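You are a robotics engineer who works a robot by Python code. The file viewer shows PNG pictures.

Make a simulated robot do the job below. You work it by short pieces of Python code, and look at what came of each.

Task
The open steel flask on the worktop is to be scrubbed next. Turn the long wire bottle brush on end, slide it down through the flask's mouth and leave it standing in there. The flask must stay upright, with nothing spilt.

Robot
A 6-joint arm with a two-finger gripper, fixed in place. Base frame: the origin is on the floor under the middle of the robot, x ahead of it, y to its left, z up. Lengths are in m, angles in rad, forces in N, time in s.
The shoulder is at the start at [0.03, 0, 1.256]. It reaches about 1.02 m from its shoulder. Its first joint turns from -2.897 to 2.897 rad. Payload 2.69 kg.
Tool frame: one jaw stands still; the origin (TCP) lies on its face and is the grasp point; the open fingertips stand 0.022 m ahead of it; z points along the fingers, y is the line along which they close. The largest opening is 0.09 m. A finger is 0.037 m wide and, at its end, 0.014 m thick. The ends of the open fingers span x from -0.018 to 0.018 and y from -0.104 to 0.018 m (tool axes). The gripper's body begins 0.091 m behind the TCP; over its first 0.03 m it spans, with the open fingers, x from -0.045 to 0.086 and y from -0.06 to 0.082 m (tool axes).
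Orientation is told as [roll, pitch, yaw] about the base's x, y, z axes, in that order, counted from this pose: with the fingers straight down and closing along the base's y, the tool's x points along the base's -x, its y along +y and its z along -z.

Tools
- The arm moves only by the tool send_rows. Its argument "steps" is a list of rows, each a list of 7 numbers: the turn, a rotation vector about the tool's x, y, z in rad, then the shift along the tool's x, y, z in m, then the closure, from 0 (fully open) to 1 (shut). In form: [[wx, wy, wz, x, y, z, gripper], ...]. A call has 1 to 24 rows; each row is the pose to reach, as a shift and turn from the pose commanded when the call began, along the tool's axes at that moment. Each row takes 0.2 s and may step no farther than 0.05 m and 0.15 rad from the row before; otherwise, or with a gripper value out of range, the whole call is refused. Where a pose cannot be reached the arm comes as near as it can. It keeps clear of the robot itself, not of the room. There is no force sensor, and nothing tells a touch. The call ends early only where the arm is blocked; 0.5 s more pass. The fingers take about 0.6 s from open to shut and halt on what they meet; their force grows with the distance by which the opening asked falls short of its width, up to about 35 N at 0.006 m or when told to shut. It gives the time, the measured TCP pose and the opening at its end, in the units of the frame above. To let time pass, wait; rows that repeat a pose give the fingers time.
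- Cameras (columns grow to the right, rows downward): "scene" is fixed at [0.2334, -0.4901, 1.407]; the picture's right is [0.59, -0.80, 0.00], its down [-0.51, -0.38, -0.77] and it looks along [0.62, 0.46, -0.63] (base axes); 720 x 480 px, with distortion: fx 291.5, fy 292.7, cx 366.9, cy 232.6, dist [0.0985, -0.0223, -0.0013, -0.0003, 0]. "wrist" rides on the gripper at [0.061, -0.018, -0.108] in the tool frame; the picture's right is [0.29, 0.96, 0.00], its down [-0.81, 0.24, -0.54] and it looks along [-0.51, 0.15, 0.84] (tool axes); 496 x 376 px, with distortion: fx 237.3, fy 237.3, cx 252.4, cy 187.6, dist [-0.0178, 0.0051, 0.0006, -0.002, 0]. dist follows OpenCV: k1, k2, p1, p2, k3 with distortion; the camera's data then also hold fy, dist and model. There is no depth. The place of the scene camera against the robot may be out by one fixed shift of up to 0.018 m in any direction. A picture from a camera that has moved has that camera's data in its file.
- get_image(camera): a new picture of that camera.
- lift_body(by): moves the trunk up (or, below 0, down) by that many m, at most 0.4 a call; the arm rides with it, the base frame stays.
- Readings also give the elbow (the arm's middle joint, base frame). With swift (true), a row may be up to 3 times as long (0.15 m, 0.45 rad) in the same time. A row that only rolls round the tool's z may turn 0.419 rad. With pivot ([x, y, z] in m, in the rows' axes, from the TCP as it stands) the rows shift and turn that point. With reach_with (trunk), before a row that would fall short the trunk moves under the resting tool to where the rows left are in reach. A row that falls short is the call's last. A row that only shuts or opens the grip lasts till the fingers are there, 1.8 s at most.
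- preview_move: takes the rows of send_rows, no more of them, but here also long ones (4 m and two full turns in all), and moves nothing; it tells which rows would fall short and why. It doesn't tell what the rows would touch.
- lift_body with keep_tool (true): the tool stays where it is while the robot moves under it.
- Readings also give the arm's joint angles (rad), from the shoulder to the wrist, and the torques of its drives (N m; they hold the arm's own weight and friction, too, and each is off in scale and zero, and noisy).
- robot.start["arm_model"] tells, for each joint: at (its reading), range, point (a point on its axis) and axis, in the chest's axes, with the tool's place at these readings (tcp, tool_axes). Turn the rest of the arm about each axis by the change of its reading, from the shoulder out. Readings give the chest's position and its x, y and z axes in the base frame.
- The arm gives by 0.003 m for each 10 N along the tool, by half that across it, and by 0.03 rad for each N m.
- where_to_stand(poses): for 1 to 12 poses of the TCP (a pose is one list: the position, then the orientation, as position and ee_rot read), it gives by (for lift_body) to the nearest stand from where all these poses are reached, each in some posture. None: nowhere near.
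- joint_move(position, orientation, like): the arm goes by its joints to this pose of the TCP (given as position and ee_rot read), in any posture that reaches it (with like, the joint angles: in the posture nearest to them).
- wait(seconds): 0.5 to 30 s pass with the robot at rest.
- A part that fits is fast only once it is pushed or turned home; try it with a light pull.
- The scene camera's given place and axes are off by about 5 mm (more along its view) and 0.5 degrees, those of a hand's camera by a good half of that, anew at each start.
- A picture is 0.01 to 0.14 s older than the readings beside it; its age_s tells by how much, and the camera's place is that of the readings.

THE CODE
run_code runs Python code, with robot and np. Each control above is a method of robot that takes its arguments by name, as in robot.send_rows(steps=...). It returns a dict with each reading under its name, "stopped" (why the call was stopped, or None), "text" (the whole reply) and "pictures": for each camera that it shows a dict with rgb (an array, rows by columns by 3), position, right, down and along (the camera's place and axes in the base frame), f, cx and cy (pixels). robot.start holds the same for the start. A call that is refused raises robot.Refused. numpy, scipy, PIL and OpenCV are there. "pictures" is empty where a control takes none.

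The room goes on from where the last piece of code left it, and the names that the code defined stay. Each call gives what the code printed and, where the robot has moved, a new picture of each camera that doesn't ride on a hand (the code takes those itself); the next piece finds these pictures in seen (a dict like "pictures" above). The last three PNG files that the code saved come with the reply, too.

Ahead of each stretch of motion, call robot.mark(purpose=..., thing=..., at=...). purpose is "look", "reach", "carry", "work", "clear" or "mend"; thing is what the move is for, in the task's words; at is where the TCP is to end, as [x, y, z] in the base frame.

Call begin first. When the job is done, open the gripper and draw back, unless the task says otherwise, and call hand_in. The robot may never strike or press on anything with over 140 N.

Request:
begin()

```text
The code runs in /workdir/runs/start0.
t: 0.0
position: [0.4871, 0.1006, 1.1336]
ee_rot: [0.0, 0.002, 0.0]
gripper_width: 0.09
joint angles: [-0.218, 0.365, 0.0, 2.028, 0.0, 0.749, 0.218]
joint torques: [2.32, -18.36, -0.48, -6.81, 0.06, 0.27, 0.23]
elbow: [0.2035, 0.0363, 1.622]
trunk travel left (down, up): [-0.325, 0.215]
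chest position: [0.0042, 0.0002, 1.2561]
chest axes: [[1.0, -0.0002, -0.0026], [0.0002, 1.0, -0.0005], [0.0026, 0.0005, 1.0]]
at 0 s; pictures: scene
```

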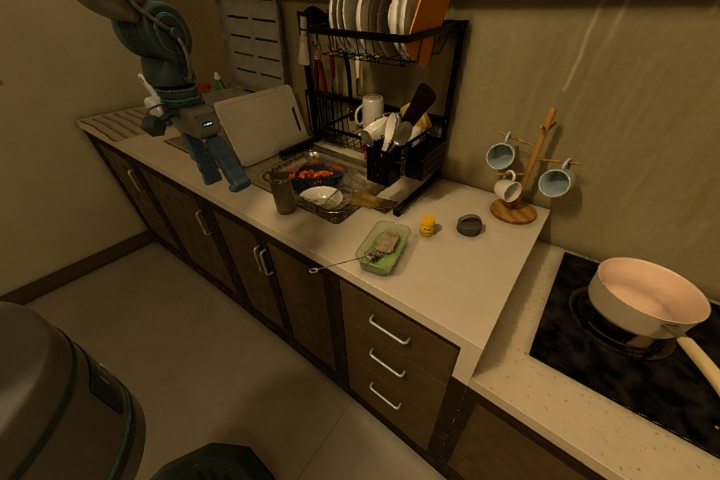

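```python
from PIL import Image
import cv2
print(robot.start.keys())
print(robot.start['arm_model'])
p=robot.start['pictures']['scene']
print({k:v for k,v in p.items() if k!='rgb'})
S0=p
im=Image.fromarray(p['rgb'])
def bright(a,g=0.6): return (255*(np.asarray(a)/255.)**g).astype(np.uint8)
Image.fromarray(bright(im.crop((240,140,480,300)).resize((1440,960),Image.BICUBIC))).save('crop.png')
w=robot.get_image(camera='wrist')
W0=w['pictures']['wrist']
print({k:v for k,v in W0.items() if k!='rgb'})
Image.fromarray(bright(Image.fromarray(W0['rgb']).resize((1240,940),Image.BICUBIC))).save('w.png')
```

```text
dict_keys(['stopped', 'text', 't', 'position', 'ee_rot', 'gripper_width', 'joint angles', 'joint torques', 'elbow', 'trunk travel left (down, up)', 'chest position', 'chest axes', 'pictures', 'arm_model'])
{'at': [-0.21747, 0.3646, 0.0, 2.02737, -0.0007, 0.74787, 0.21799], 'range': [[-2.86234, 2.86234], [-1.46608, 2.05949], [0.0, 0.0], [0.03491, 2.56563], [-2.86234, 2.86234], [-2.00713, 2.00713], [-3.00197, 3.00197]], 'point': [[0.0272, -0.0005, -0.1724], [0.0267, -0.0006, 0.0007], [0.0688, 0.0087, 0.1145], [0.203, 0.0384, 0.3661], [0.3112, 0.0623, 0.3056], [0.481, 0.0998, 0.1197], [0.4813, 0.0998, 0.0497]], 'axis': [[0.0026, 0.0005, -1.0], [-0.2157, 0.9765, -0.0001], [0.0, 0.0, 0.0], [-0.2157, 0.9765, -0.0001], [0.6672, 0.1473, -0.7302], [-0.2161, 0.9764, -0.0005], [0.0043, 0.0004, -1.0]], 'slides': [False, False, False, False, False, False, False], 'tcp': [0.4821, 0.0999, -0.1183], 'tool_axes': [[-1.0, 0.0002, -0.0043], [0.0002, 1.0, 0.0004], [0.0043, 0.0004, -1.0]]}
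{'position': array([ 0.2334, -0.4901,  1.407 ]), 'right': array([ 0.5948, -0.8039,  0.    ]), 'down': array([-0.5086, -0.3763, -0.7744]), 'along': array([ 0.6225,  0.4607, -0.6326]), 'f': 291.5, 'cx': 366.9, 'cy': 232.6, 'fy': 292.7, 'dist': array([ 0.0985, -0.0223, -0.0013, -0.0003,  0.    ]), 'model': 'radial', 'age_s': 0.039}
{'position': array([0.4266, 0.0812, 1.2412]), 'right': array([-2.873e-01,  9.578e-01, -8.000e-04]), 'down': array([0.8086, 0.2429, 0.5359]), 'along': array([ 0.5135,  0.1533, -0.8442]), 'f': 237.3, 'cx': 252.4, 'cy': 187.6, 'fy': 237.3, 'dist': array([-0.0178,  0.0051,  0.0006, -0.002 ,  0.    ]), 'model': 'radial', 'age_s': 0.054}
at 0 s; pictures: crop.png, w.png
```

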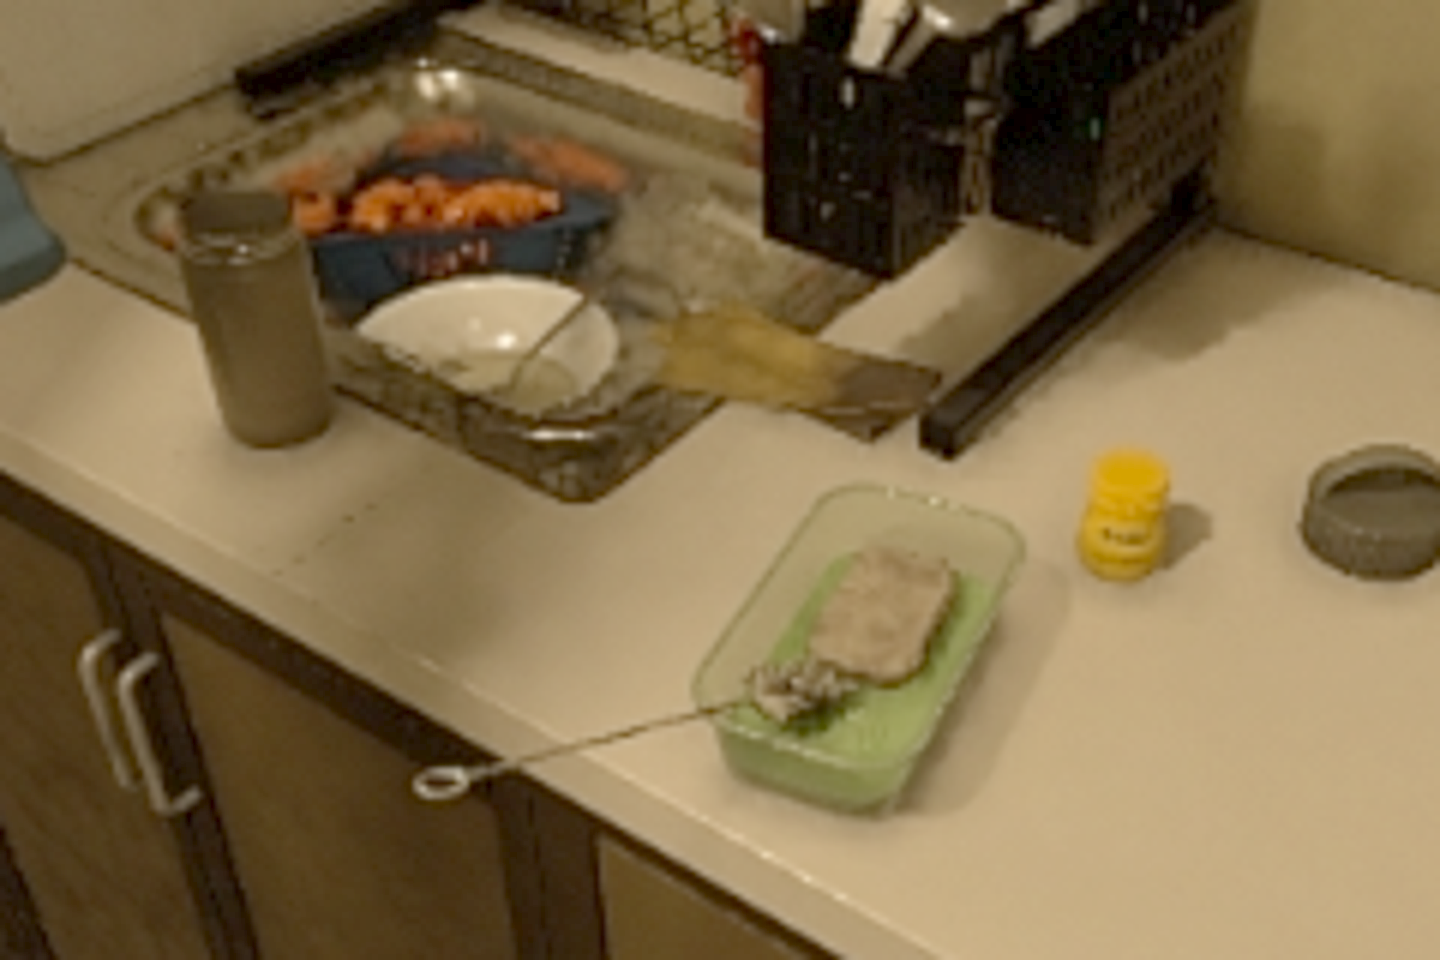

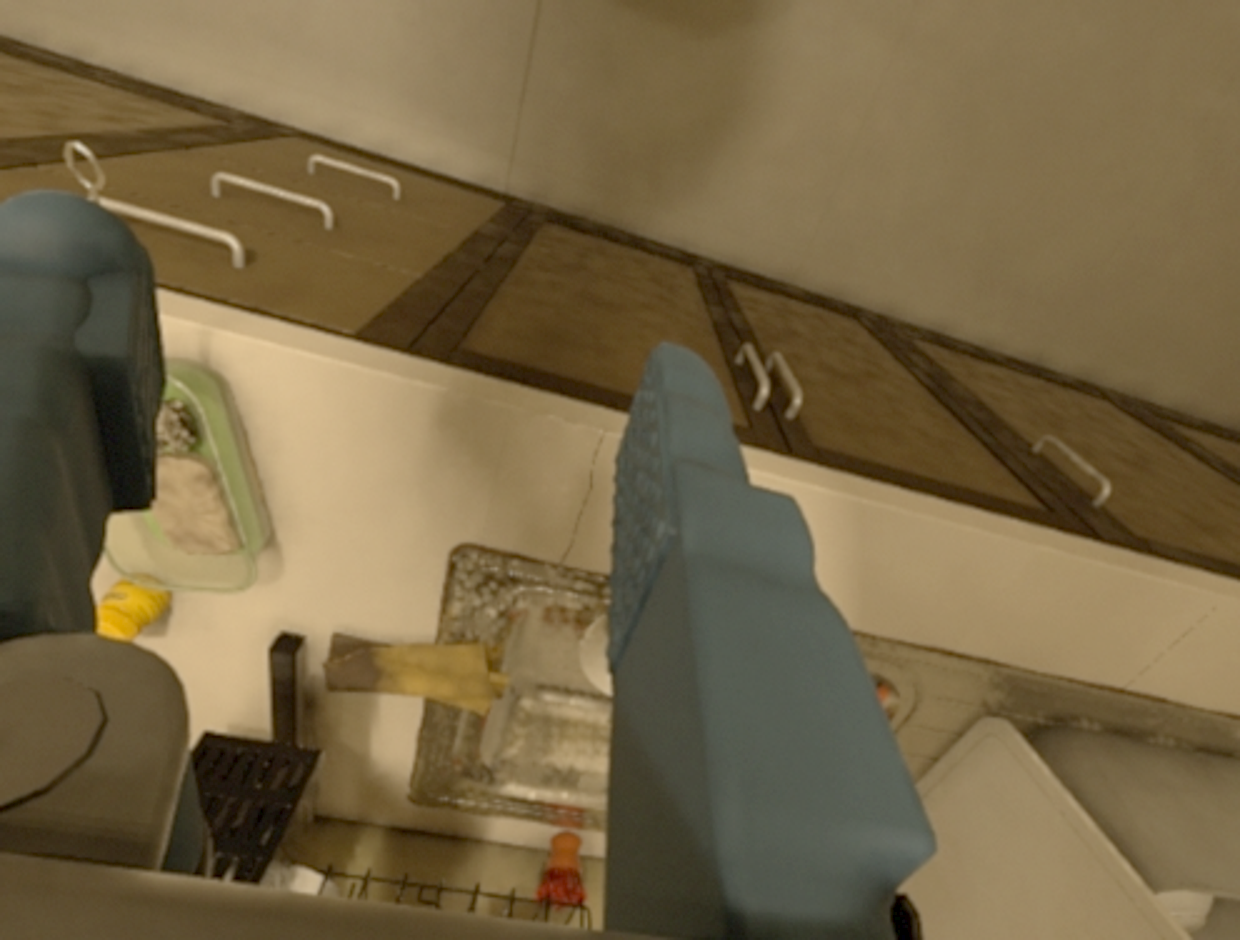

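```python
from scipy.spatial.transform import Rotation as Rot
def K(c): return np.array([[c['f'],0,c['cx']],[0,c.get('fy',c['f']),c['cy']],[0,0,1.]])
def Rc(c): return np.array([c['right'],c['down'],c['along']])
def ray(c,uv):
    n=cv2.undistortPointsIter(np.array([[uv]],float),K(c),np.array(c['dist'],float),None,None,(3,100,1e-9))[0,0]
    d=Rc(c).T@np.array([n[0],n[1],1.]); return d/np.linalg.norm(d)
def proj(c,P):
    P=np.atleast_2d(P).astype(float); q=(P-c['position'])@Rc(c).T
    return cv2.projectPoints(q,np.zeros(3),np.zeros(3),K(c),np.array(c['dist'],float))[0][:,0]
def tri(obs):
    A=np.zeros((3,3));b=np.zeros(3)
    for c,uv in obs:
        d=ray(c,uv);M=np.eye(3)-np.outer(d,d);A+=M;b+=M@c['position']
    P=np.linalg.solve(A,b)
    return P,[np.round(proj(c,P)[0]-uv,1) for c,uv in obs]
def onz(c,uv,z):
    d=ray(c,uv);return c['position']+d*(z-c['position'][2])/d[2]
def crop(c,box,s,name,g=0.6,pts=None):
    im=Image.fromarray(bright(Image.fromarray(c['rgb']).crop(box).resize(((box[2]-box[0])*s,(box[3]-box[1])*s),Image.BICUBIC),g))
    a=np.array(im)
    if pts is not None:
        for u,v in proj(c,pts):
            cv2.circle(a,(int(round((u+.5-box[0])*s-.5)),int(round((v+.5-box[1])*s-.5))),2,(255,0,0),-1)
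    Image.fromarray(a).save(name)
s=lambda x,y:(240+x/6-.5,140+y/6-.5)
w=lambda x,y:(x/2.5-.5,y/2.5-.5)
np.set_printoptions(precision=4,suppress=True)
for n,a,b in [('ring',s(441,782),w(84,168)),('head',s(800,690),w(172,425)),('rackfoot',s(940,425),w(288,640)),('sinkcorner',s(580,500),w(458,547)),('cloth',s(872,440),w(335,634)),('crack',s(275,578),w(603,432)),('handle',s(150,660),w(760,408))]:
    print(n,tri([(S0,a),(W0,b)]))
crop(S0,(255,155,315,225),14,'a.png')
crop(S0,(300,210,420,290),11,'b.png')
crop(W0,(0,30,130,250),5,'c.png')
```

```text
ring (array([ 0.5169, -0.1402,  0.952 ]), [array([ 1.2, -1.3]), array([ 1.1, -3.1])])
head (array([ 0.6986, -0.1686,  0.8763]), [array([ 0.9, -1.7]), array([ 1.1, -2.7])])
rackfoot (array([ 0.9216, -0.1008,  0.8631]), [array([ 0.3, -0.9]), array([ 0.4, -1.4])])
sinkcorner (array([0.7787, 0.0323, 0.843 ]), [array([ 0.9, -1.9]), array([ 0.9, -3. ])])
cloth (array([ 0.9137, -0.0643,  0.8473]), [array([ 0.7, -2.1]), array([ 0.9, -3.2])])
crack (array([0.6453, 0.124 , 0.829 ]), [array([ 0.9, -1. ]), array([ 0.8, -1.8])])
handle (array([0.6579, 0.2944, 0.6678]), [array([ 0.4, -0.3]), array([ 0.4, -0.6])])
at 0 s; pictures: a.png, b.png, c.png
```

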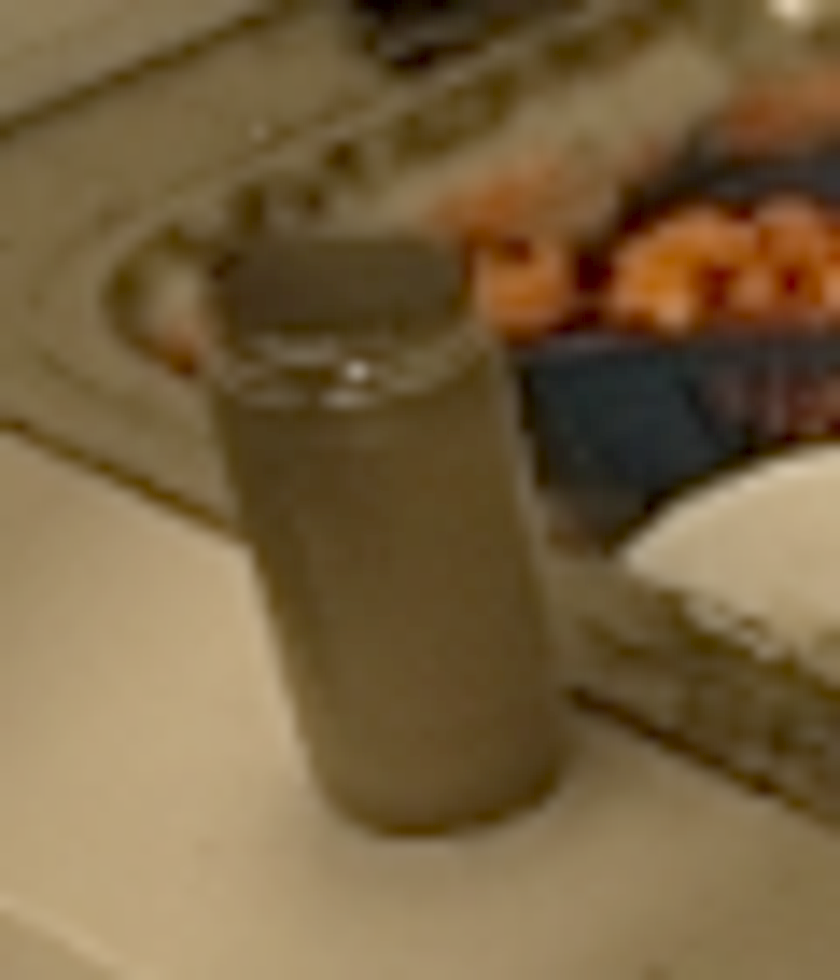

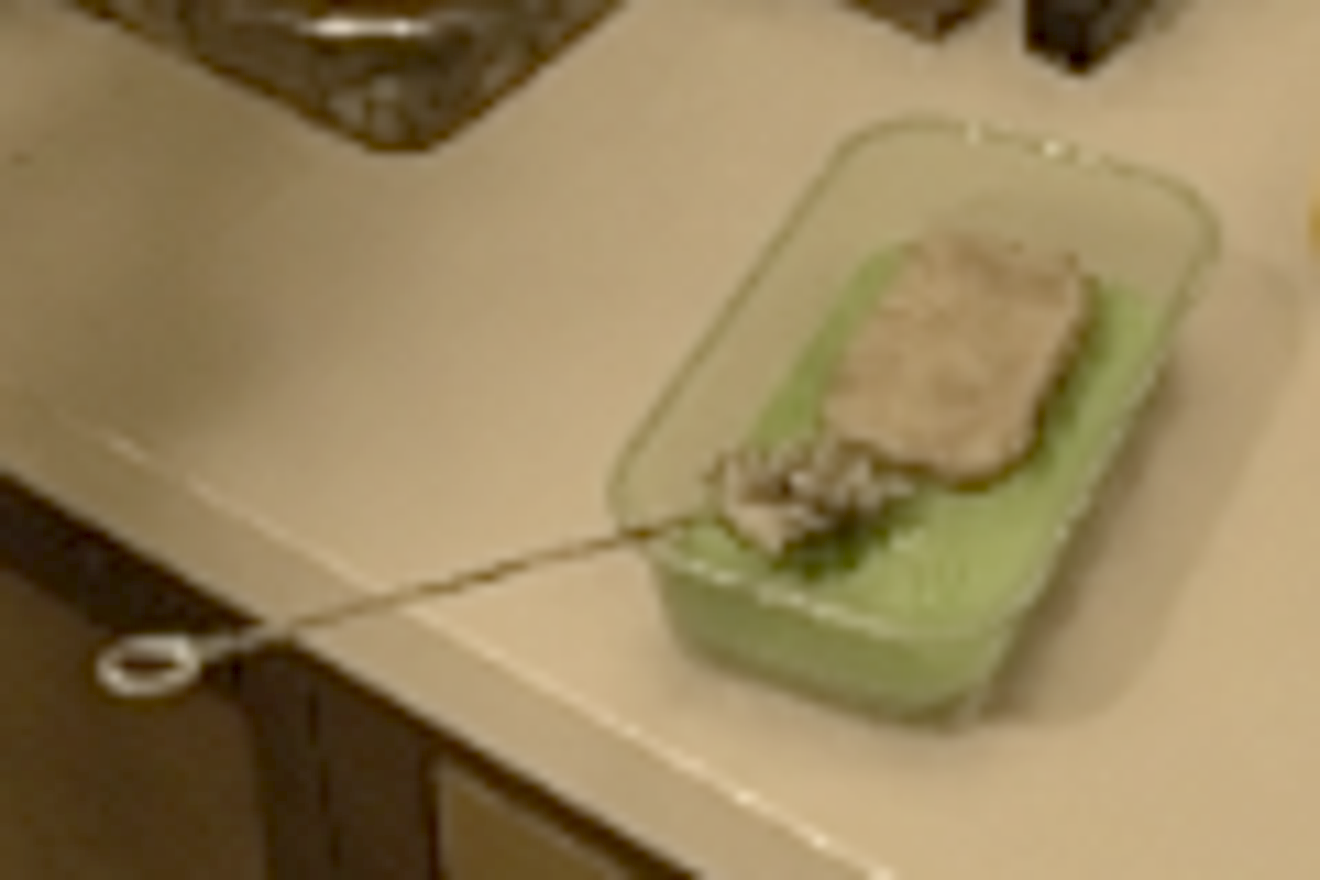

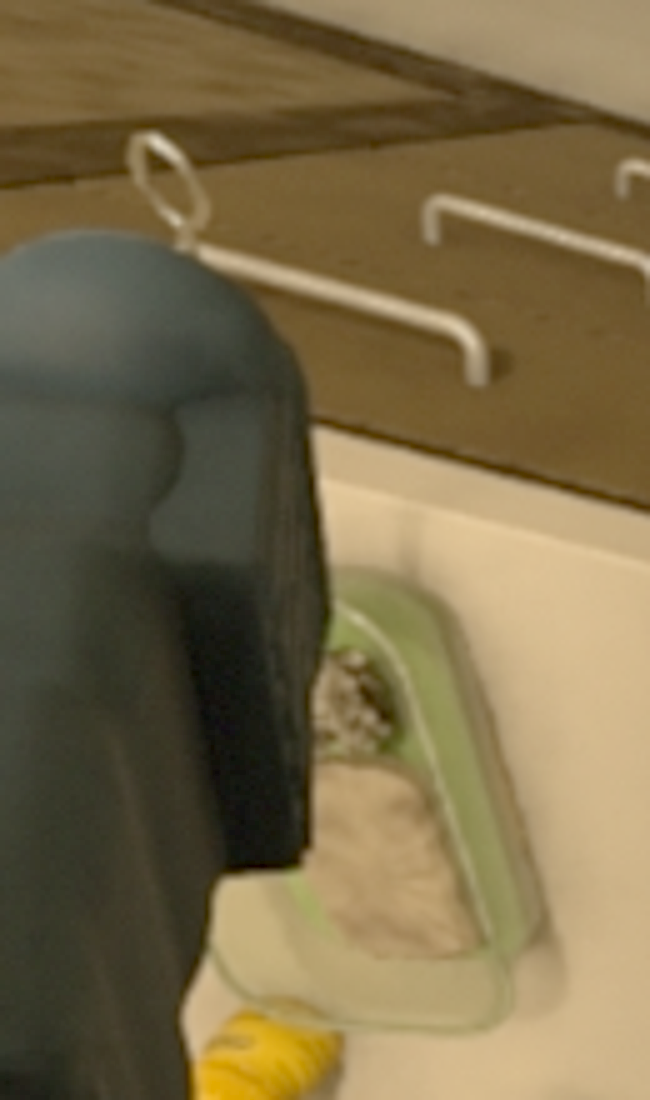

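```python
from scipy.optimize import least_squares
# flask rough
for z in (0.835,0.845,0.855):
    b=onz(S0,(255+438/14-.5,155+765/14-.5),z)
    d=ray(S0,(255+342/14-.5,155+287/14-.5)); t=np.linalg.norm((b-S0['position'])[:2])/np.linalg.norm(d[:2])
    print(z,b,S0['position']+t*d)
crop(S0,(304,262,324,278),50,'a.png',g=0.8)
crop(W0,(18,48,50,84),26,'b.png',g=0.8)
am=robot.start['arm_model']
chest0=np.array(robot.start['chest position']);CA=np.array(robot.start['chest axes']).T
def fk(q,chest=None):
    chest=chest0 if chest is None else np.array(chest)
    R=np.eye(3);t=np.zeros(3);pts=[]
    for i in range(7):
        ax=np.array(am['axis'][i]);p=np.array(am['point'][i])
        pts.append(chest+CA@(R@p+t))
        if np.linalg.norm(ax)<.5: continue
        Ri=Rot.from_rotvec(ax/np.linalg.norm(ax)*(q[i]-am['at'][i])).as_matrix()
        t=R@(p-Ri@p)+t;R=R@Ri
    return chest+CA@(R@np.array(am['tcp'])+t), CA@R@np.array(am['tool_axes']).T,pts
R0=np.diag([-1.,1,-1])
def e2R(e): return Rot.from_euler('xyz',e).as_matrix()@R0
def R2e(R): return Rot.from_matrix(R@R0.T).as_euler('xyz')
def ik(P,R,q0,chest=None):
    idx=[0,1,3,4,5,6]
    def f(x):
        q=np.zeros(7);q[idx]=x;p,r,_=fk(q,chest)
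        return np.r_[p-P,0.3*Rot.from_matrix(r@R.T).as_rotvec(),1e-4*(x-np.array(q0)[idx])]
    r=least_squares(f,np.array(q0)[idx]);q=np.zeros(7);q[idx]=r.x;return q,np.linalg.norm(r.fun[:6])
q0=np.array(robot.start['joint angles'])
print(fk(q0)[:2])
```

```text
0.835 [0.7329 0.2234 0.835 ] [0.7345 0.2222 0.9628]
0.845 [0.7242 0.2109 0.845 ] [0.7258 0.2098 0.9705]
0.855 [0.7154 0.1984 0.855 ] [0.717  0.1973 0.9783]
(array([0.4853, 0.1002, 1.1361]), array([[-1.    ,  0.0004, -0.0005],
       [ 0.0004,  1.    , -0.0001],
       [ 0.0005, -0.0001, -1.    ]]))
at 0 s; pictures: a.png, b.png
```

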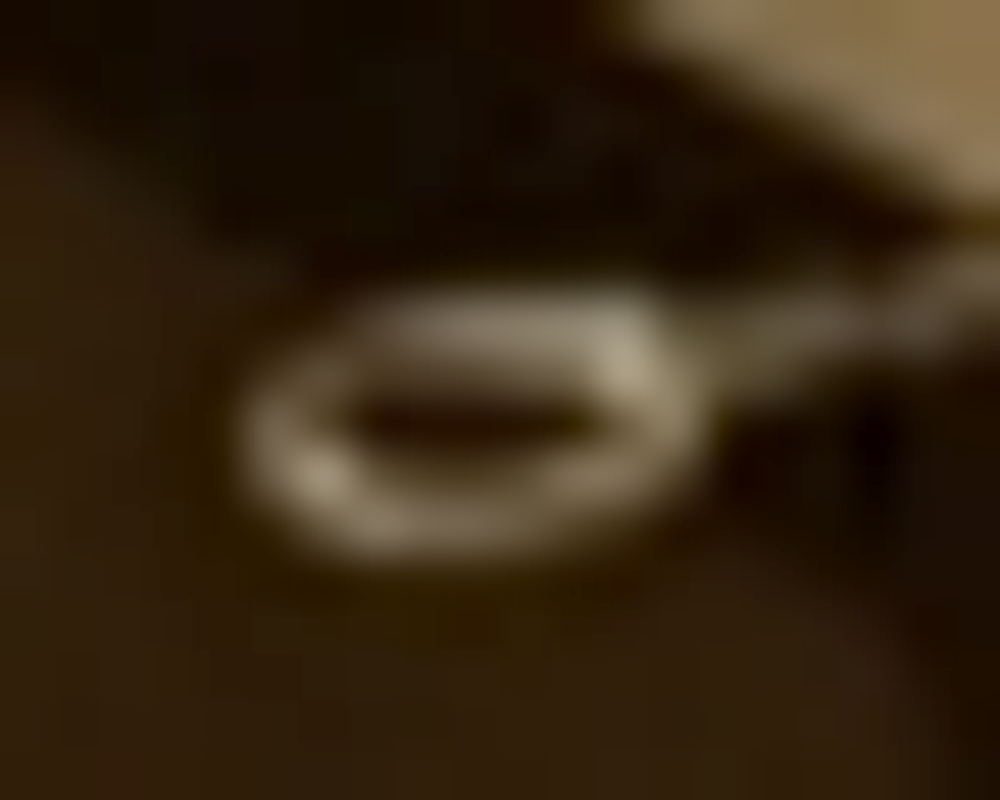

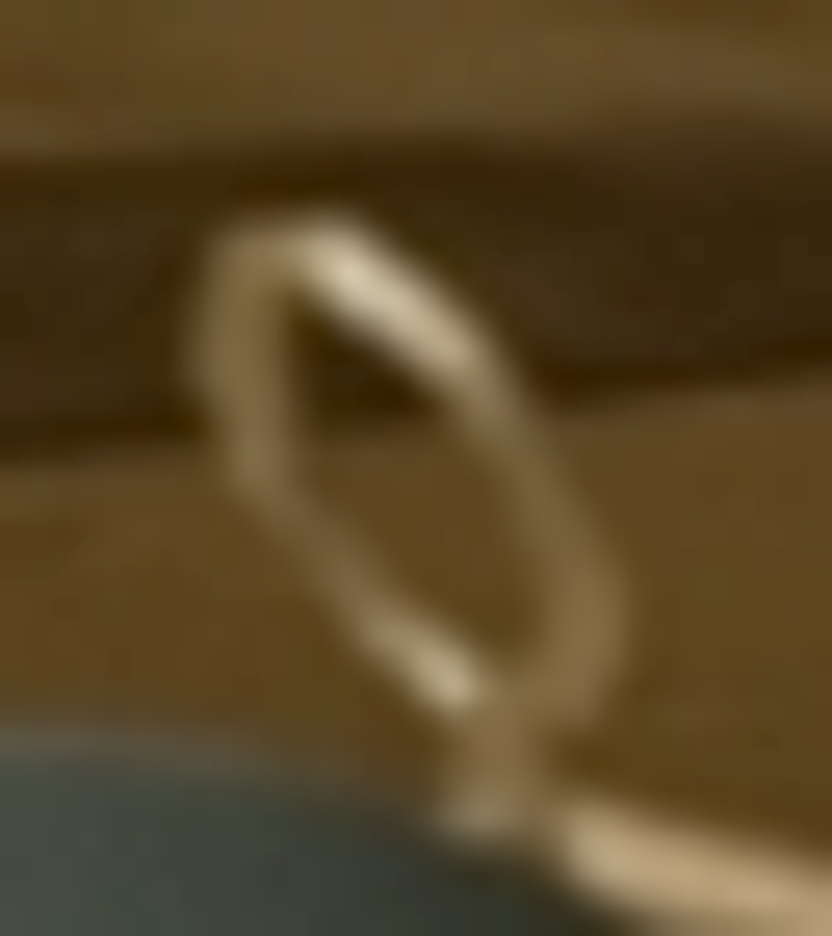

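```python
def up(box,sc,pts): return np.array([(box[0]+x/sc-.5,box[1]+y/sc-.5) for x,y in pts])
rs=up((304,262),50,[(285,440),(320,380),(400,335),(520,325),(620,345),(665,400),(630,460),(560,495),(450,525),(370,520),(320,475)])
rw=up((18,48),26,[(265,255),(240,350),(260,460),(320,550),(390,630),(450,680),(520,710),(580,650),(575,570),(520,460),(450,350),(350,270)])
th=np.linspace(0,2*np.pi,720)
def circ(c,n,r,th=th):
    n=np.array(n,float);n/=np.linalg.norm(n);a=np.cross(n,[0.01,1,0.02]);a/=np.linalg.norm(a);b=np.cross(n,a)
    return c+r*(np.outer(np.cos(th),a)+np.outer(np.sin(th),b))
def dcur(cur,pts): return np.sqrt(((cur[None]-pts[:,None])**2).sum(2).min(1))
def f(x):
    C=circ(x[:3],[x[3],x[4],1],x[5])
    return np.r_[dcur(proj(S0,C)+x[6:8],rs),dcur(proj(W0,C),rw),0.02*x[6:8]]
c0=W0['position']+ray(W0,rw.mean(0))*0.376
r=least_squares(f,np.r_[c0,.4,0,.009,rs.mean(0)-proj(S0,c0)[0]],x_scale=[.001]*3+[.1,.1,.001,1,1])
n=np.r_[r.x[3:5],1];n/=np.linalg.norm(n)
print(r.x,n,np.abs(r.fun).max())
a=np.array([0.6986,-0.1686,0.8763])-np.array([0.5169,-0.1402,0.952]);a/=np.linalg.norm(a);print(a,a@n)
for sgn in (1,-1):
    y=sgn*(n-a*(a@n));y/=np.linalg.norm(y);R=np.c_[np.cross(y,a),y,a]
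    P=np.array([0.5169,-0.1402,0.952])
    for dz in (0,-0.1,0.1):
      for back in (0.08,0):
        q,e=ik(P-a*back,R,[0.3,0.3,0,2.3,0,-1.2,sgn*1.5],chest0+[0,0,dz]);print(sgn,dz,back,q,round(e,4),fk(q,chest0+[0,0,dz])[2][5])
    print(R2e(R))
    print(robot.where_to_stand(poses=[list(P-a*.08)+list(R2e(R)),list(P)+list(R2e(R)),[0.725,0.21,1.23,0,0,-sgn*1.57],[0.725,0.21,1.08,0,0,-sgn*1.57]])['text'])
    for dz in (0,0.1):
      for z in (1.23,1.08):
        print(dz,z,ik(np.array([0.725,0.21,z]),e2R([0,0,-sgn*1.57]),[-.3,0.6,0,1,0,1.4,sgn*1.5],chest0+[0,0,dz]))
```

```text
[ 0.4994 -0.0925  1.0159  0.1548 -0.327   0.0066 25.584  28.4161] [ 0.1456 -0.3075  0.9403] 0.7066243662791802
[ 0.9136 -0.1428 -0.3806] -0.18100064474123123
1 0 0.08 [ 0.4493  1.0765  0.      2.6056 -0.2743 -1.7002  1.7097] 0.0 [ 0.2264 -0.0947  1.073 ]
1 0 0 [ 0.3749  1.0929  0.      2.3945 -0.2037 -1.5186  1.7867] 0.0 [ 0.2995 -0.1061  1.0426]
1 -0.1 0.08 [ 0.4493  0.6976  0.      2.7464 -0.2734 -1.471   1.7739] 0.0 [ 0.2264 -0.0947  1.073 ]
1 -0.1 0 [ 0.3749  0.7768  0.      2.5334 -0.2088 -1.3452  1.8233] 0.0 [ 0.2995 -0.1061  1.0426]
1 0.1 0.08 [ 0.4493  1.3697  0.      2.4008 -0.2785 -1.7853  1.6852] 0.0 [ 0.2264 -0.0947  1.073 ]
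1 0.1 0 [ 0.3748  1.3659  0.      2.1956 -0.2035 -1.5912  1.7718] 0.0 [ 0.2995 -0.1061  1.0426]
[ 1.1651  0.2677 -1.839 ]
by: 0.1
0 1.23 (array([-0.2947,  0.9299,  0.    ,  0.7451, -0.0001,  1.4665,  1.8644]), np.float64(5.97448961869035e-08))
0 1.08 (array([-0.2947,  1.0241,  0.    ,  0.9648, -0.    ,  1.1526,  1.8644]), np.float64(2.0061441107933122e-08))
0.1 1.23 (array([-0.2947,  0.976 ,  0.    ,  0.9232, -0.0001,  1.2423,  1.8644]), np.float64(2.1886846544395136e-08))
0.1 1.08 (array([-0.2947,  1.1566,  0.    ,  0.9754, -0.    ,  1.0095,  1.8644]), np.float64(2.4407231097298306e-08))
-1 0 0.08 [ 0.4501  1.0763  0.      2.6055 -0.275  -1.6999 -1.4322] 0.0 [ 0.2264 -0.0948  1.0731]
-1 0 0 [ 0.3754  1.0928  0.      2.3944 -0.2042 -1.5184 -1.355 ] 0.0 [ 0.2995 -0.1063  1.0426]
-1 -0.1 0.08 [ 0.4501  0.6975  0.      2.7463 -0.2741 -1.4707 -1.3679] 0.0 [ 0.2264 -0.0948  1.0731]
-1 -0.1 0 [ 0.3754  0.7768  0.      2.5333 -0.2094 -1.345  -1.3184] 0.0 [ 0.2995 -0.1063  1.0426]
-1 0.1 0.08 [ 0.4501  1.3696  0.      2.4008 -0.2792 -1.785  -1.4568] 0.0 [ 0.2264 -0.0948  1.0731]
-1 0.1 0 [ 0.3754  1.3658  0.      2.1955 -0.204  -1.5911 -1.37  ] 0.0 [ 0.2995 -0.1063  1.0426]
[-1.1651 -0.2677  1.3026]
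by: 0.1
0 1.23 (array([-0.2945,  0.93  ,  0.    ,  0.7449, -0.0001,  1.4666, -1.2758]), np.float64(5.854892855526117e-08))
0 1.08 (array([-0.2945,  1.0241,  0.    ,  0.9647, -0.    ,  1.1527, -1.2759]), np.float64(1.5522760944873418e-08))
0.1 1.23 (array([-0.2945,  0.976 ,  0.    ,  0.9231, -0.0001,  1.2424, -1.2759]), np.float64(1.820849610949961e-08))
0.1 1.08 (array([-0.2945,  1.1567,  0.    ,  0.9752, -0.    ,  1.0095, -1.2759]), np.float64(2.0123937607778428e-08))
at 0 s; pictures: scene
```

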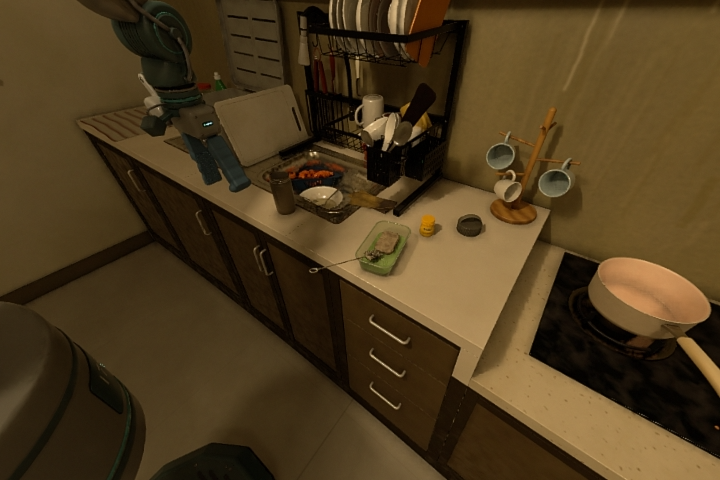

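```python
Pr=np.array([0.5169,-0.1402,0.952])
dist0=np.linalg.norm(Pr-W0['position'])
upv=np.array([0,0,1.])-a*a[2];upv/=np.linalg.norm(upv);lf=np.cross(upv,a)
c0=W0['position']+ray(W0,rw.mean(0))*dist0
def f(x):
    C=circ(c0,upv*np.cos(x[0])+lf*np.sin(x[0]),x[1])
    return np.r_[dcur(proj(S0,C)+x[2:4],rs),dcur(proj(W0,C)+x[4:6],rw)]
for r0 in (-.4,0,.4):
    r=least_squares(f,np.r_[r0,.009,rs.mean(0)-proj(S0,c0)[0],0,0],x_scale=[.1,.001,1,1,1,1]);print(r.x,r.cost)
print(c0,upv,lf)
roll=-0.3
n=upv*np.cos(roll)+lf*np.sin(roll)
Rg=np.c_[np.cross(-n,a),-n,a]
def seg_d(p,A,B):
    t=np.clip((p-A)@(B-A)/((B-A)@(B-A)),0,1);return np.linalg.norm(p-A-t*(B-A))
fp=np.array([[x,y,z] for x in(-.018,.018) for y in (0,.018,-.09,-.104) for z in (.022,0,-.03,-.06)])
for back,upo,pit in [(0.07,-0.0,0.25),(0.075,0.0,0.3),(0.08,0.0,0.35),(0.06,0,0.15),(0.09,0.0,0.45)]:
    Rp=Rot.from_rotvec(lf*pit).as_matrix()@Rg
    Pp=c0-a*back+upv*upo-n*0.015
    q,e=ik(Pp,Rp,[0.3,0.3,0,2.3,0,-1.2,-1.5])
    dm=[]
    for t in np.linspace(0,1,41):
        p,R,_=fk(q0+(q-q0)*t);dm.append(min(seg_d(p+R@v,c0-a*.011,c0+a*.2) for v in fp))
    print(back,pit,Pp,q,np.round(min(dm),3),np.argmin(dm),robot.where_to_stand(poses=[list(Pp)+list(R2e(Rp)),list(c0)+list(R2e(Rg))])['text'])
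```

```text
[-0.2294  0.0086 -2.3811  2.447  -0.2318 -0.4372] 5.969014789304349
[-0.2295  0.0086 -2.3835  2.4404 -0.2359 -0.4384] 5.969161969713916
[-0.2294  0.0086 -2.3811  2.447  -0.2318 -0.4372] 5.969014794096032
[ 0.52   -0.1407  0.9534] [ 0.3761 -0.0588  0.9247] [0.1544 0.988  0.    ]
0.07 0.25 [ 0.4513 -0.1255  0.9668] [ 0.3914  0.9128  0.      2.5869 -0.1976 -1.2804 -1.3566] 0.036 35 by: 0.1
0.075 0.3 [ 0.4468 -0.1248  0.9687] [ 0.3888  0.8713  0.      2.5958 -0.1933 -1.1987 -1.3505] 0.038 26 by: 0.1
0.08 0.35 [ 0.4422 -0.1241  0.9706] [ 0.386   0.8305  0.      2.6019 -0.1897 -1.1149 -1.344 ] 0.039 26 by: 0.1
0.06 0.15 [ 0.4605 -0.1269  0.963 ] [ 0.3952  0.9965  0.      2.5608 -0.2077 -1.436  -1.368 ] 0.03 36 by: 0.0
0.09 0.45 [ 0.4331 -0.1227  0.9744] [ 0.3793  0.7525  0.      2.606  -0.1848 -0.9429 -1.33  ] 0.041 27 by: 0.1
at 0 s; pictures: scene
```

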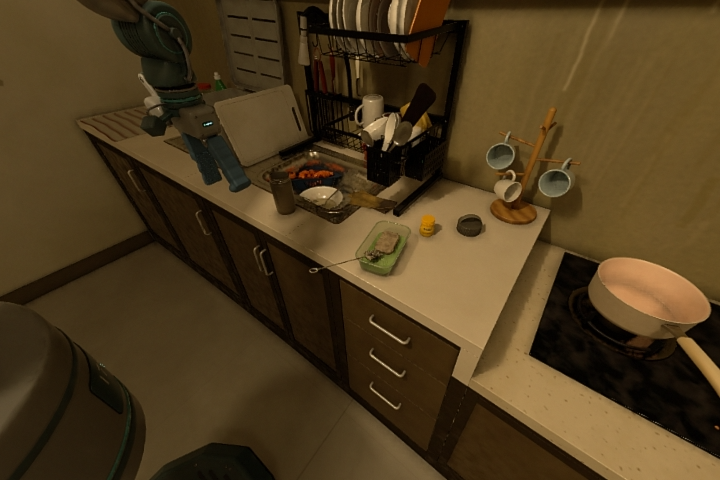

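```python
roll=-0.23
n=upv*np.cos(roll)+lf*np.sin(roll)
Rg=np.c_[np.cross(-n,a),-n,a]
Rp=Rot.from_rotvec(lf*0.1).as_matrix()@Rg
Pp=c0-a*0.06-n*0.015
q,e=ik(Pp,Rp,[0.3,0.3,0,2.3,0,-1.2,-1.5]);print(q,e)
robot.mark(purpose='reach',thing='wire bottle brush',at=[float(v) for v in Pp])
r=robot.joint_move(position=[float(v) for v in Pp],orientation=[float(v) for v in R2e(Rp)],like=[float(v) for v in q])
print(r['text'])
def wpic(name='w.png',pts=None):
    g=robot.get_image(camera='wrist');c=g['pictures']['wrist'];c['tcp']=np.array(g['position']) if 'position' in g else None;c['e']=np.array(g['ee_rot']) if 'ee_rot' in g else None
    crop(c,(0,0,496,376),3,name,pts=pts);return c
W1=wpic(pts=[c0,[0.6986,-0.1686,0.8763],[0.7258,0.2098,0.9705]])
print({k:v for k,v in W1.items() if k!='rgb'})
```

```text
[ 0.4051  1.0375  0.      2.556  -0.2208 -1.5203 -1.4493] 5.351450325456519e-08
t: 4.1
position: [0.4607, -0.1271, 0.9627]
ee_rot: [-1.066, -0.204, 1.31]
gripper_width: 0.09
joint angles: [0.407, 1.031, 0.0, 2.562, -0.225, -1.52, -1.454]
joint torques: [1.76, -21.21, -0.22, 2.73, -0.11, -1.3, 0.24]
elbow: [0.3678, -0.1449, 1.4307]
trunk travel left (down, up): [-0.325, 0.215]
chest position: [0.0034, -0.0001, 1.2555]
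chest axes: [[1.0, 0.0, -0.0027], [0.0, 1.0, 0.0009], [0.0027, -0.0009, 1.0]]
{'position': array([ 0.3596, -0.1781,  1.0177]), 'right': array([-0.4778,  0.0103, -0.8784]), 'down': array([-0.362 ,  0.9088,  0.2076]), 'along': array([ 0.8004,  0.4172, -0.4305]), 'f': 237.3, 'cx': 252.4, 'cy': 187.6, 'fy': 237.3, 'dist': array([-0.0178,  0.0051,  0.0006, -0.002 ,  0.    ]), 'model': 'radial', 'age_s': 0.029, 'tcp': None, 'e': None}
at 4 s; pictures: scene, w.png
```

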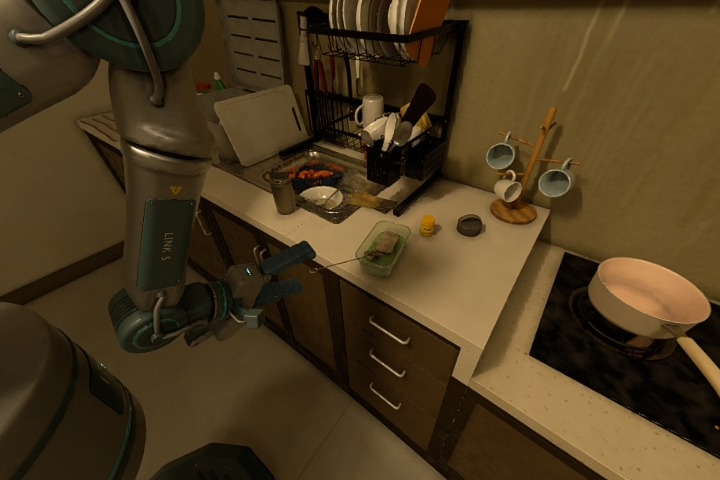

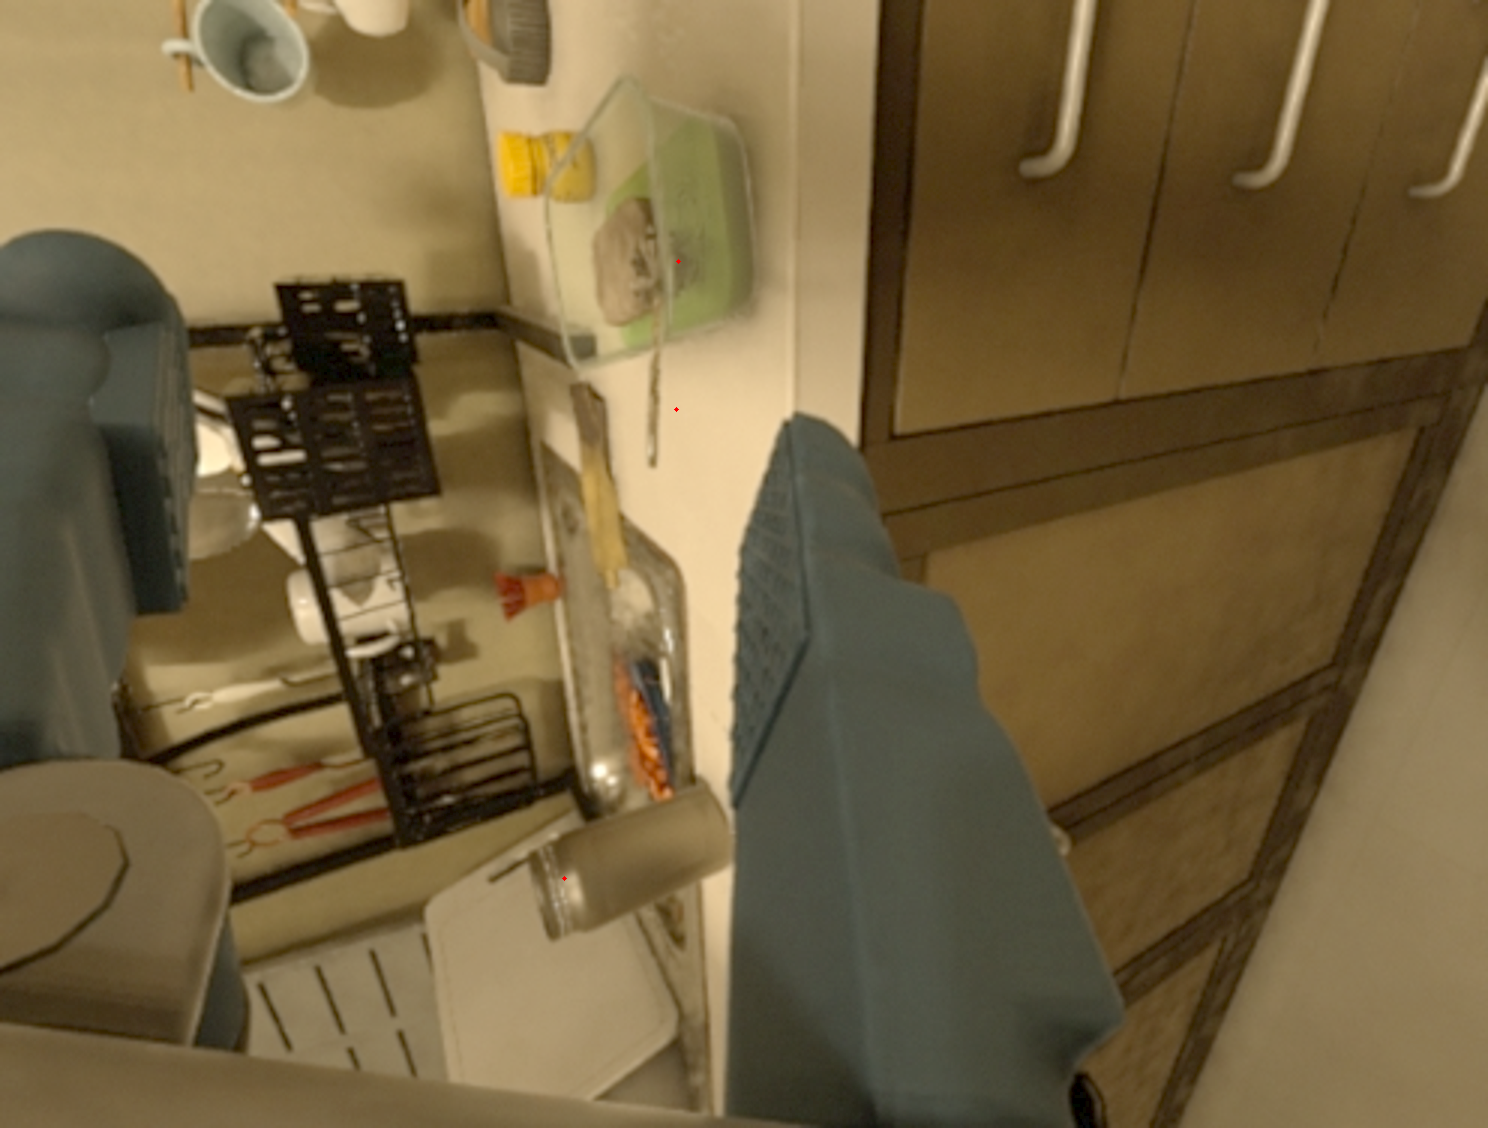

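```python
S1=seen['scene'];cur=r
crop(W1,(190,60,250,170),10,'a.png',g=0.8)
crop(W1,(165,250,255,325),13,'b.png',g=0.8)
crop(S1,(240,230,340,330),10,'c.png',g=0.6)
```

```text
at 4 s; pictures: a.png, b.png, c.png
```

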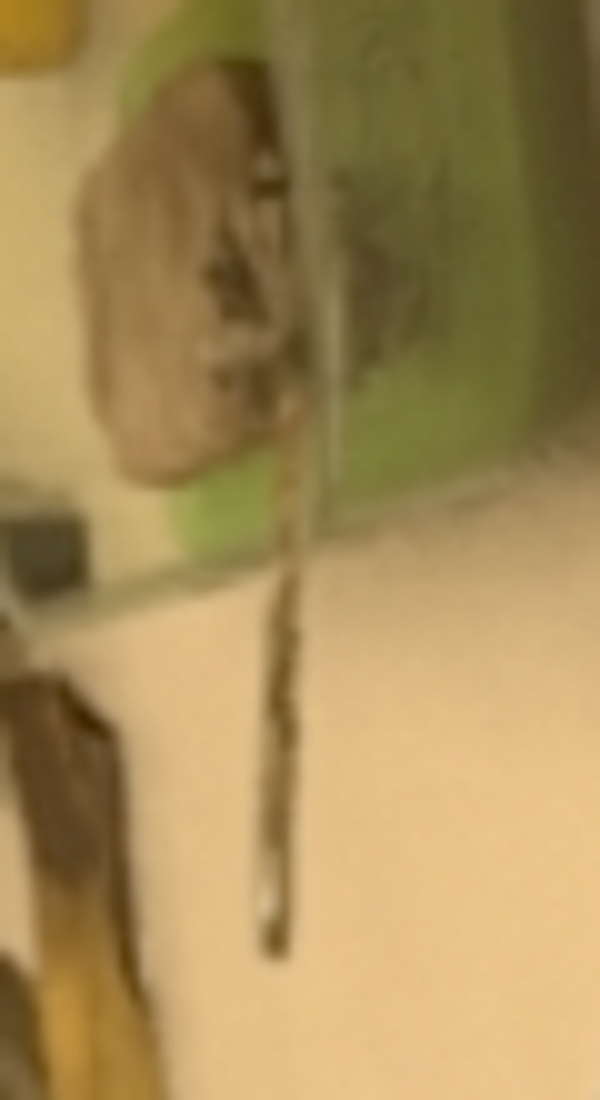

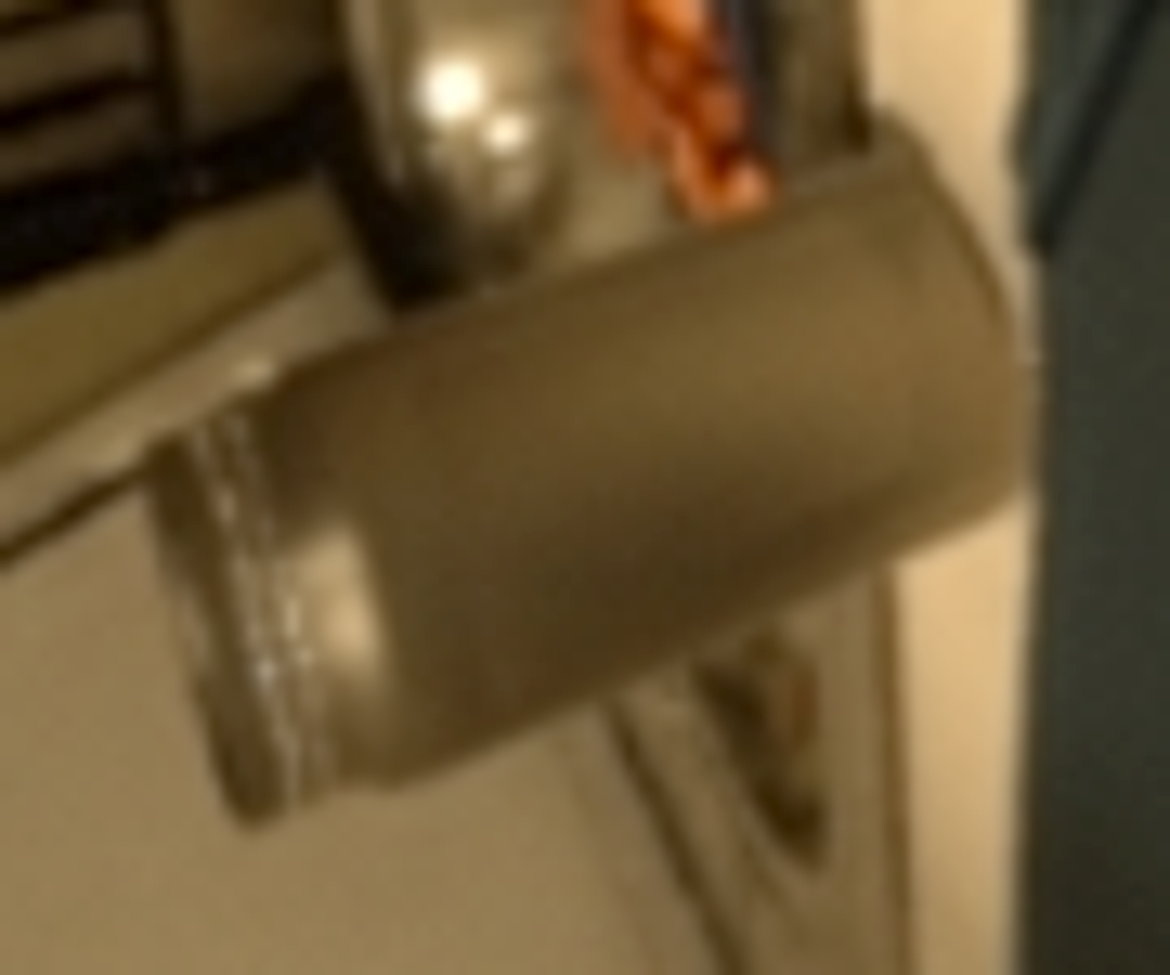

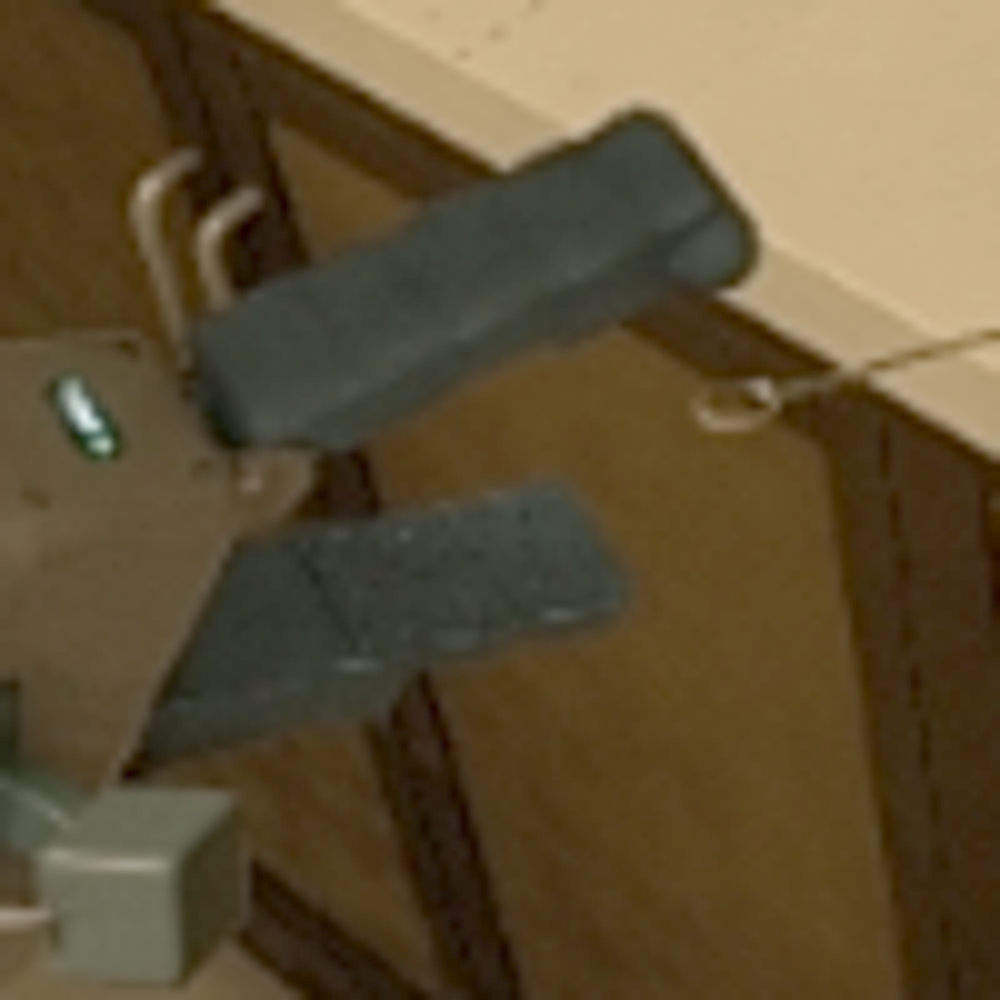

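```python
w1=lambda x,y:(x/3-.5,y/3-.5)
u1=lambda box,sc,x,y:tuple(up(box,sc,[(x,y)])[0])
ringW1=u1((190,60),10,276,828);ringW0=u1((18,48),26,415,480);ringS=u1((304,262),50,475,425)
print('ring ww',tri([(W0,ringW0),(W1,ringW1)]))
L={'ring':[ringS,ringW0,ringW1],
   'head':[s(800,690),w(172,425),u1((190,60),10,315,275)],
   'cloth':[s(872,440),w(335,634),w1(590,384)],
   'rackfoot':[s(938,440),w(288,645),w1(582,350)],
   'yellowtop':[s(1130,470),None,w1(507,165)],
   'sinkcorner':[s(580,500),w(458,547),w1(680,572)],
   'mouth':[u1((255,155),14,342,287),None,u1((165,250),13,205,635)],
   'redbrush':[None,w(562,890),w1(508,595)],
   'dh2':[None,w(329,226),w1(1240,181)],
   'dh1':[None,w(239,264),w1(1028,168)],
   'dh3':[None,w(397,197),w1(1416,192)],
}
for k,v in L.items():
    o=[(c,u) for c,u in zip((S0,W0,W1),v) if u is not None]
    print(k,tri(o), tri([(W0,v[1]),(W1,v[2])]) if v[1] is not None else '')
crop(S0,(355,305,425,420),8,'a.png')
Pt=np.array(cur['position']);Rt=e2R(cur['ee_rot'])
pts=[Pt+Rt@np.array(v) for v in [(-.018,0,.022),(.018,0,.022),(0,0,0),(-.018,-.104,.022),(.018,-.104,.022),(.018,-.09,.022),(0.061,-0.018,-0.108)]]
crop(S1,(240,230,340,330),10,'c.png',pts=pts)
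crop(W1,(0,0,496,376),3,'w.png',pts=pts[:-1])
```

```text
ring ww (array([ 0.5178, -0.1366,  0.9598]), [array([-1.1,  0.3]), array([1.1, 0.9])])
ring (array([ 0.5158, -0.139 ,  0.9567]), [array([ 0.1, -2.9]), array([-1.6, -2.8]), array([ 6.1, -2.4])]) (array([ 0.5178, -0.1366,  0.9598]), [array([-1.1,  0.3]), array([1.1, 0.9])])
head (array([ 0.6971, -0.1684,  0.8805]), [array([ 0.6, -2.6]), array([-0.4, -2.3]), array([ 2.5, -0.1])]) (array([ 0.7011, -0.1679,  0.8821]), [array([-0.5,  0.2]), array([0.4, 0.3])])
cloth (array([ 0.9058, -0.0699,  0.8593]), [array([ 1. , -3.4]), array([-3.6, -2.1]), array([4.2, 3.2])]) (array([ 0.9204, -0.0694,  0.8586]), [array([-3.4,  1.9]), array([2.7, 2.3])])
rackfoot (array([ 0.92  , -0.1013,  0.8641]), [array([ 0.5, -3.4]), array([ 0. , -3.5]), array([ 1.6, -0. ])]) (array([ 0.9302, -0.1005,  0.8654]), [array([ 0.2, -0.1]), array([-0.1, -0.1])])
yellowtop (array([ 0.8827, -0.2251,  0.9102]), [array([-0.6, -1.1]), array([ 1.1, -1.5])]) 
sinkcorner (array([0.7742, 0.0305, 0.851 ]), [array([ 0.3, -3. ]), array([-0.6, -2.4]), array([ 2.3, -0.2])]) (array([0.7785, 0.0325, 0.8539]), [array([-0.3,  0.2]), array([0.2, 0.2])])
mouth (array([0.7051, 0.1885, 0.9872]), [array([-1.8, -0.3]), array([ 0.1, -2.9])]) 
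redbrush (array([1.2183, 0.2307, 0.9159]), [array([-0.3,  0.3]), array([0.2, 0.2])]) (array([1.2183, 0.2307, 0.9159]), [array([-0.3,  0.3]), array([0.2, 0.2])])
dh2 (array([ 0.6421, -0.209 ,  0.5349]), [array([ 0.2, -0.2]), array([-0.3, -0.2])]) (array([ 0.6421, -0.209 ,  0.5349]), [array([ 0.2, -0.2]), array([-0.3, -0.2])])
dh1 (array([ 0.6415, -0.2092,  0.7148]), [array([ 0.2, -0.1]), array([-0.2, -0.2])]) (array([ 0.6415, -0.2092,  0.7148]), [array([ 0.2, -0.1]), array([-0.2, -0.2])])
dh3 (array([ 0.642 , -0.2087,  0.3083]), [array([ 0.2, -0.2]), array([-0.5, -0.3])]) (array([ 0.642 , -0.2087,  0.3083]), [array([ 0.2, -0.2]), array([-0.5, -0.3])])
at 4 s; pictures: a.png, c.png, w.png
```

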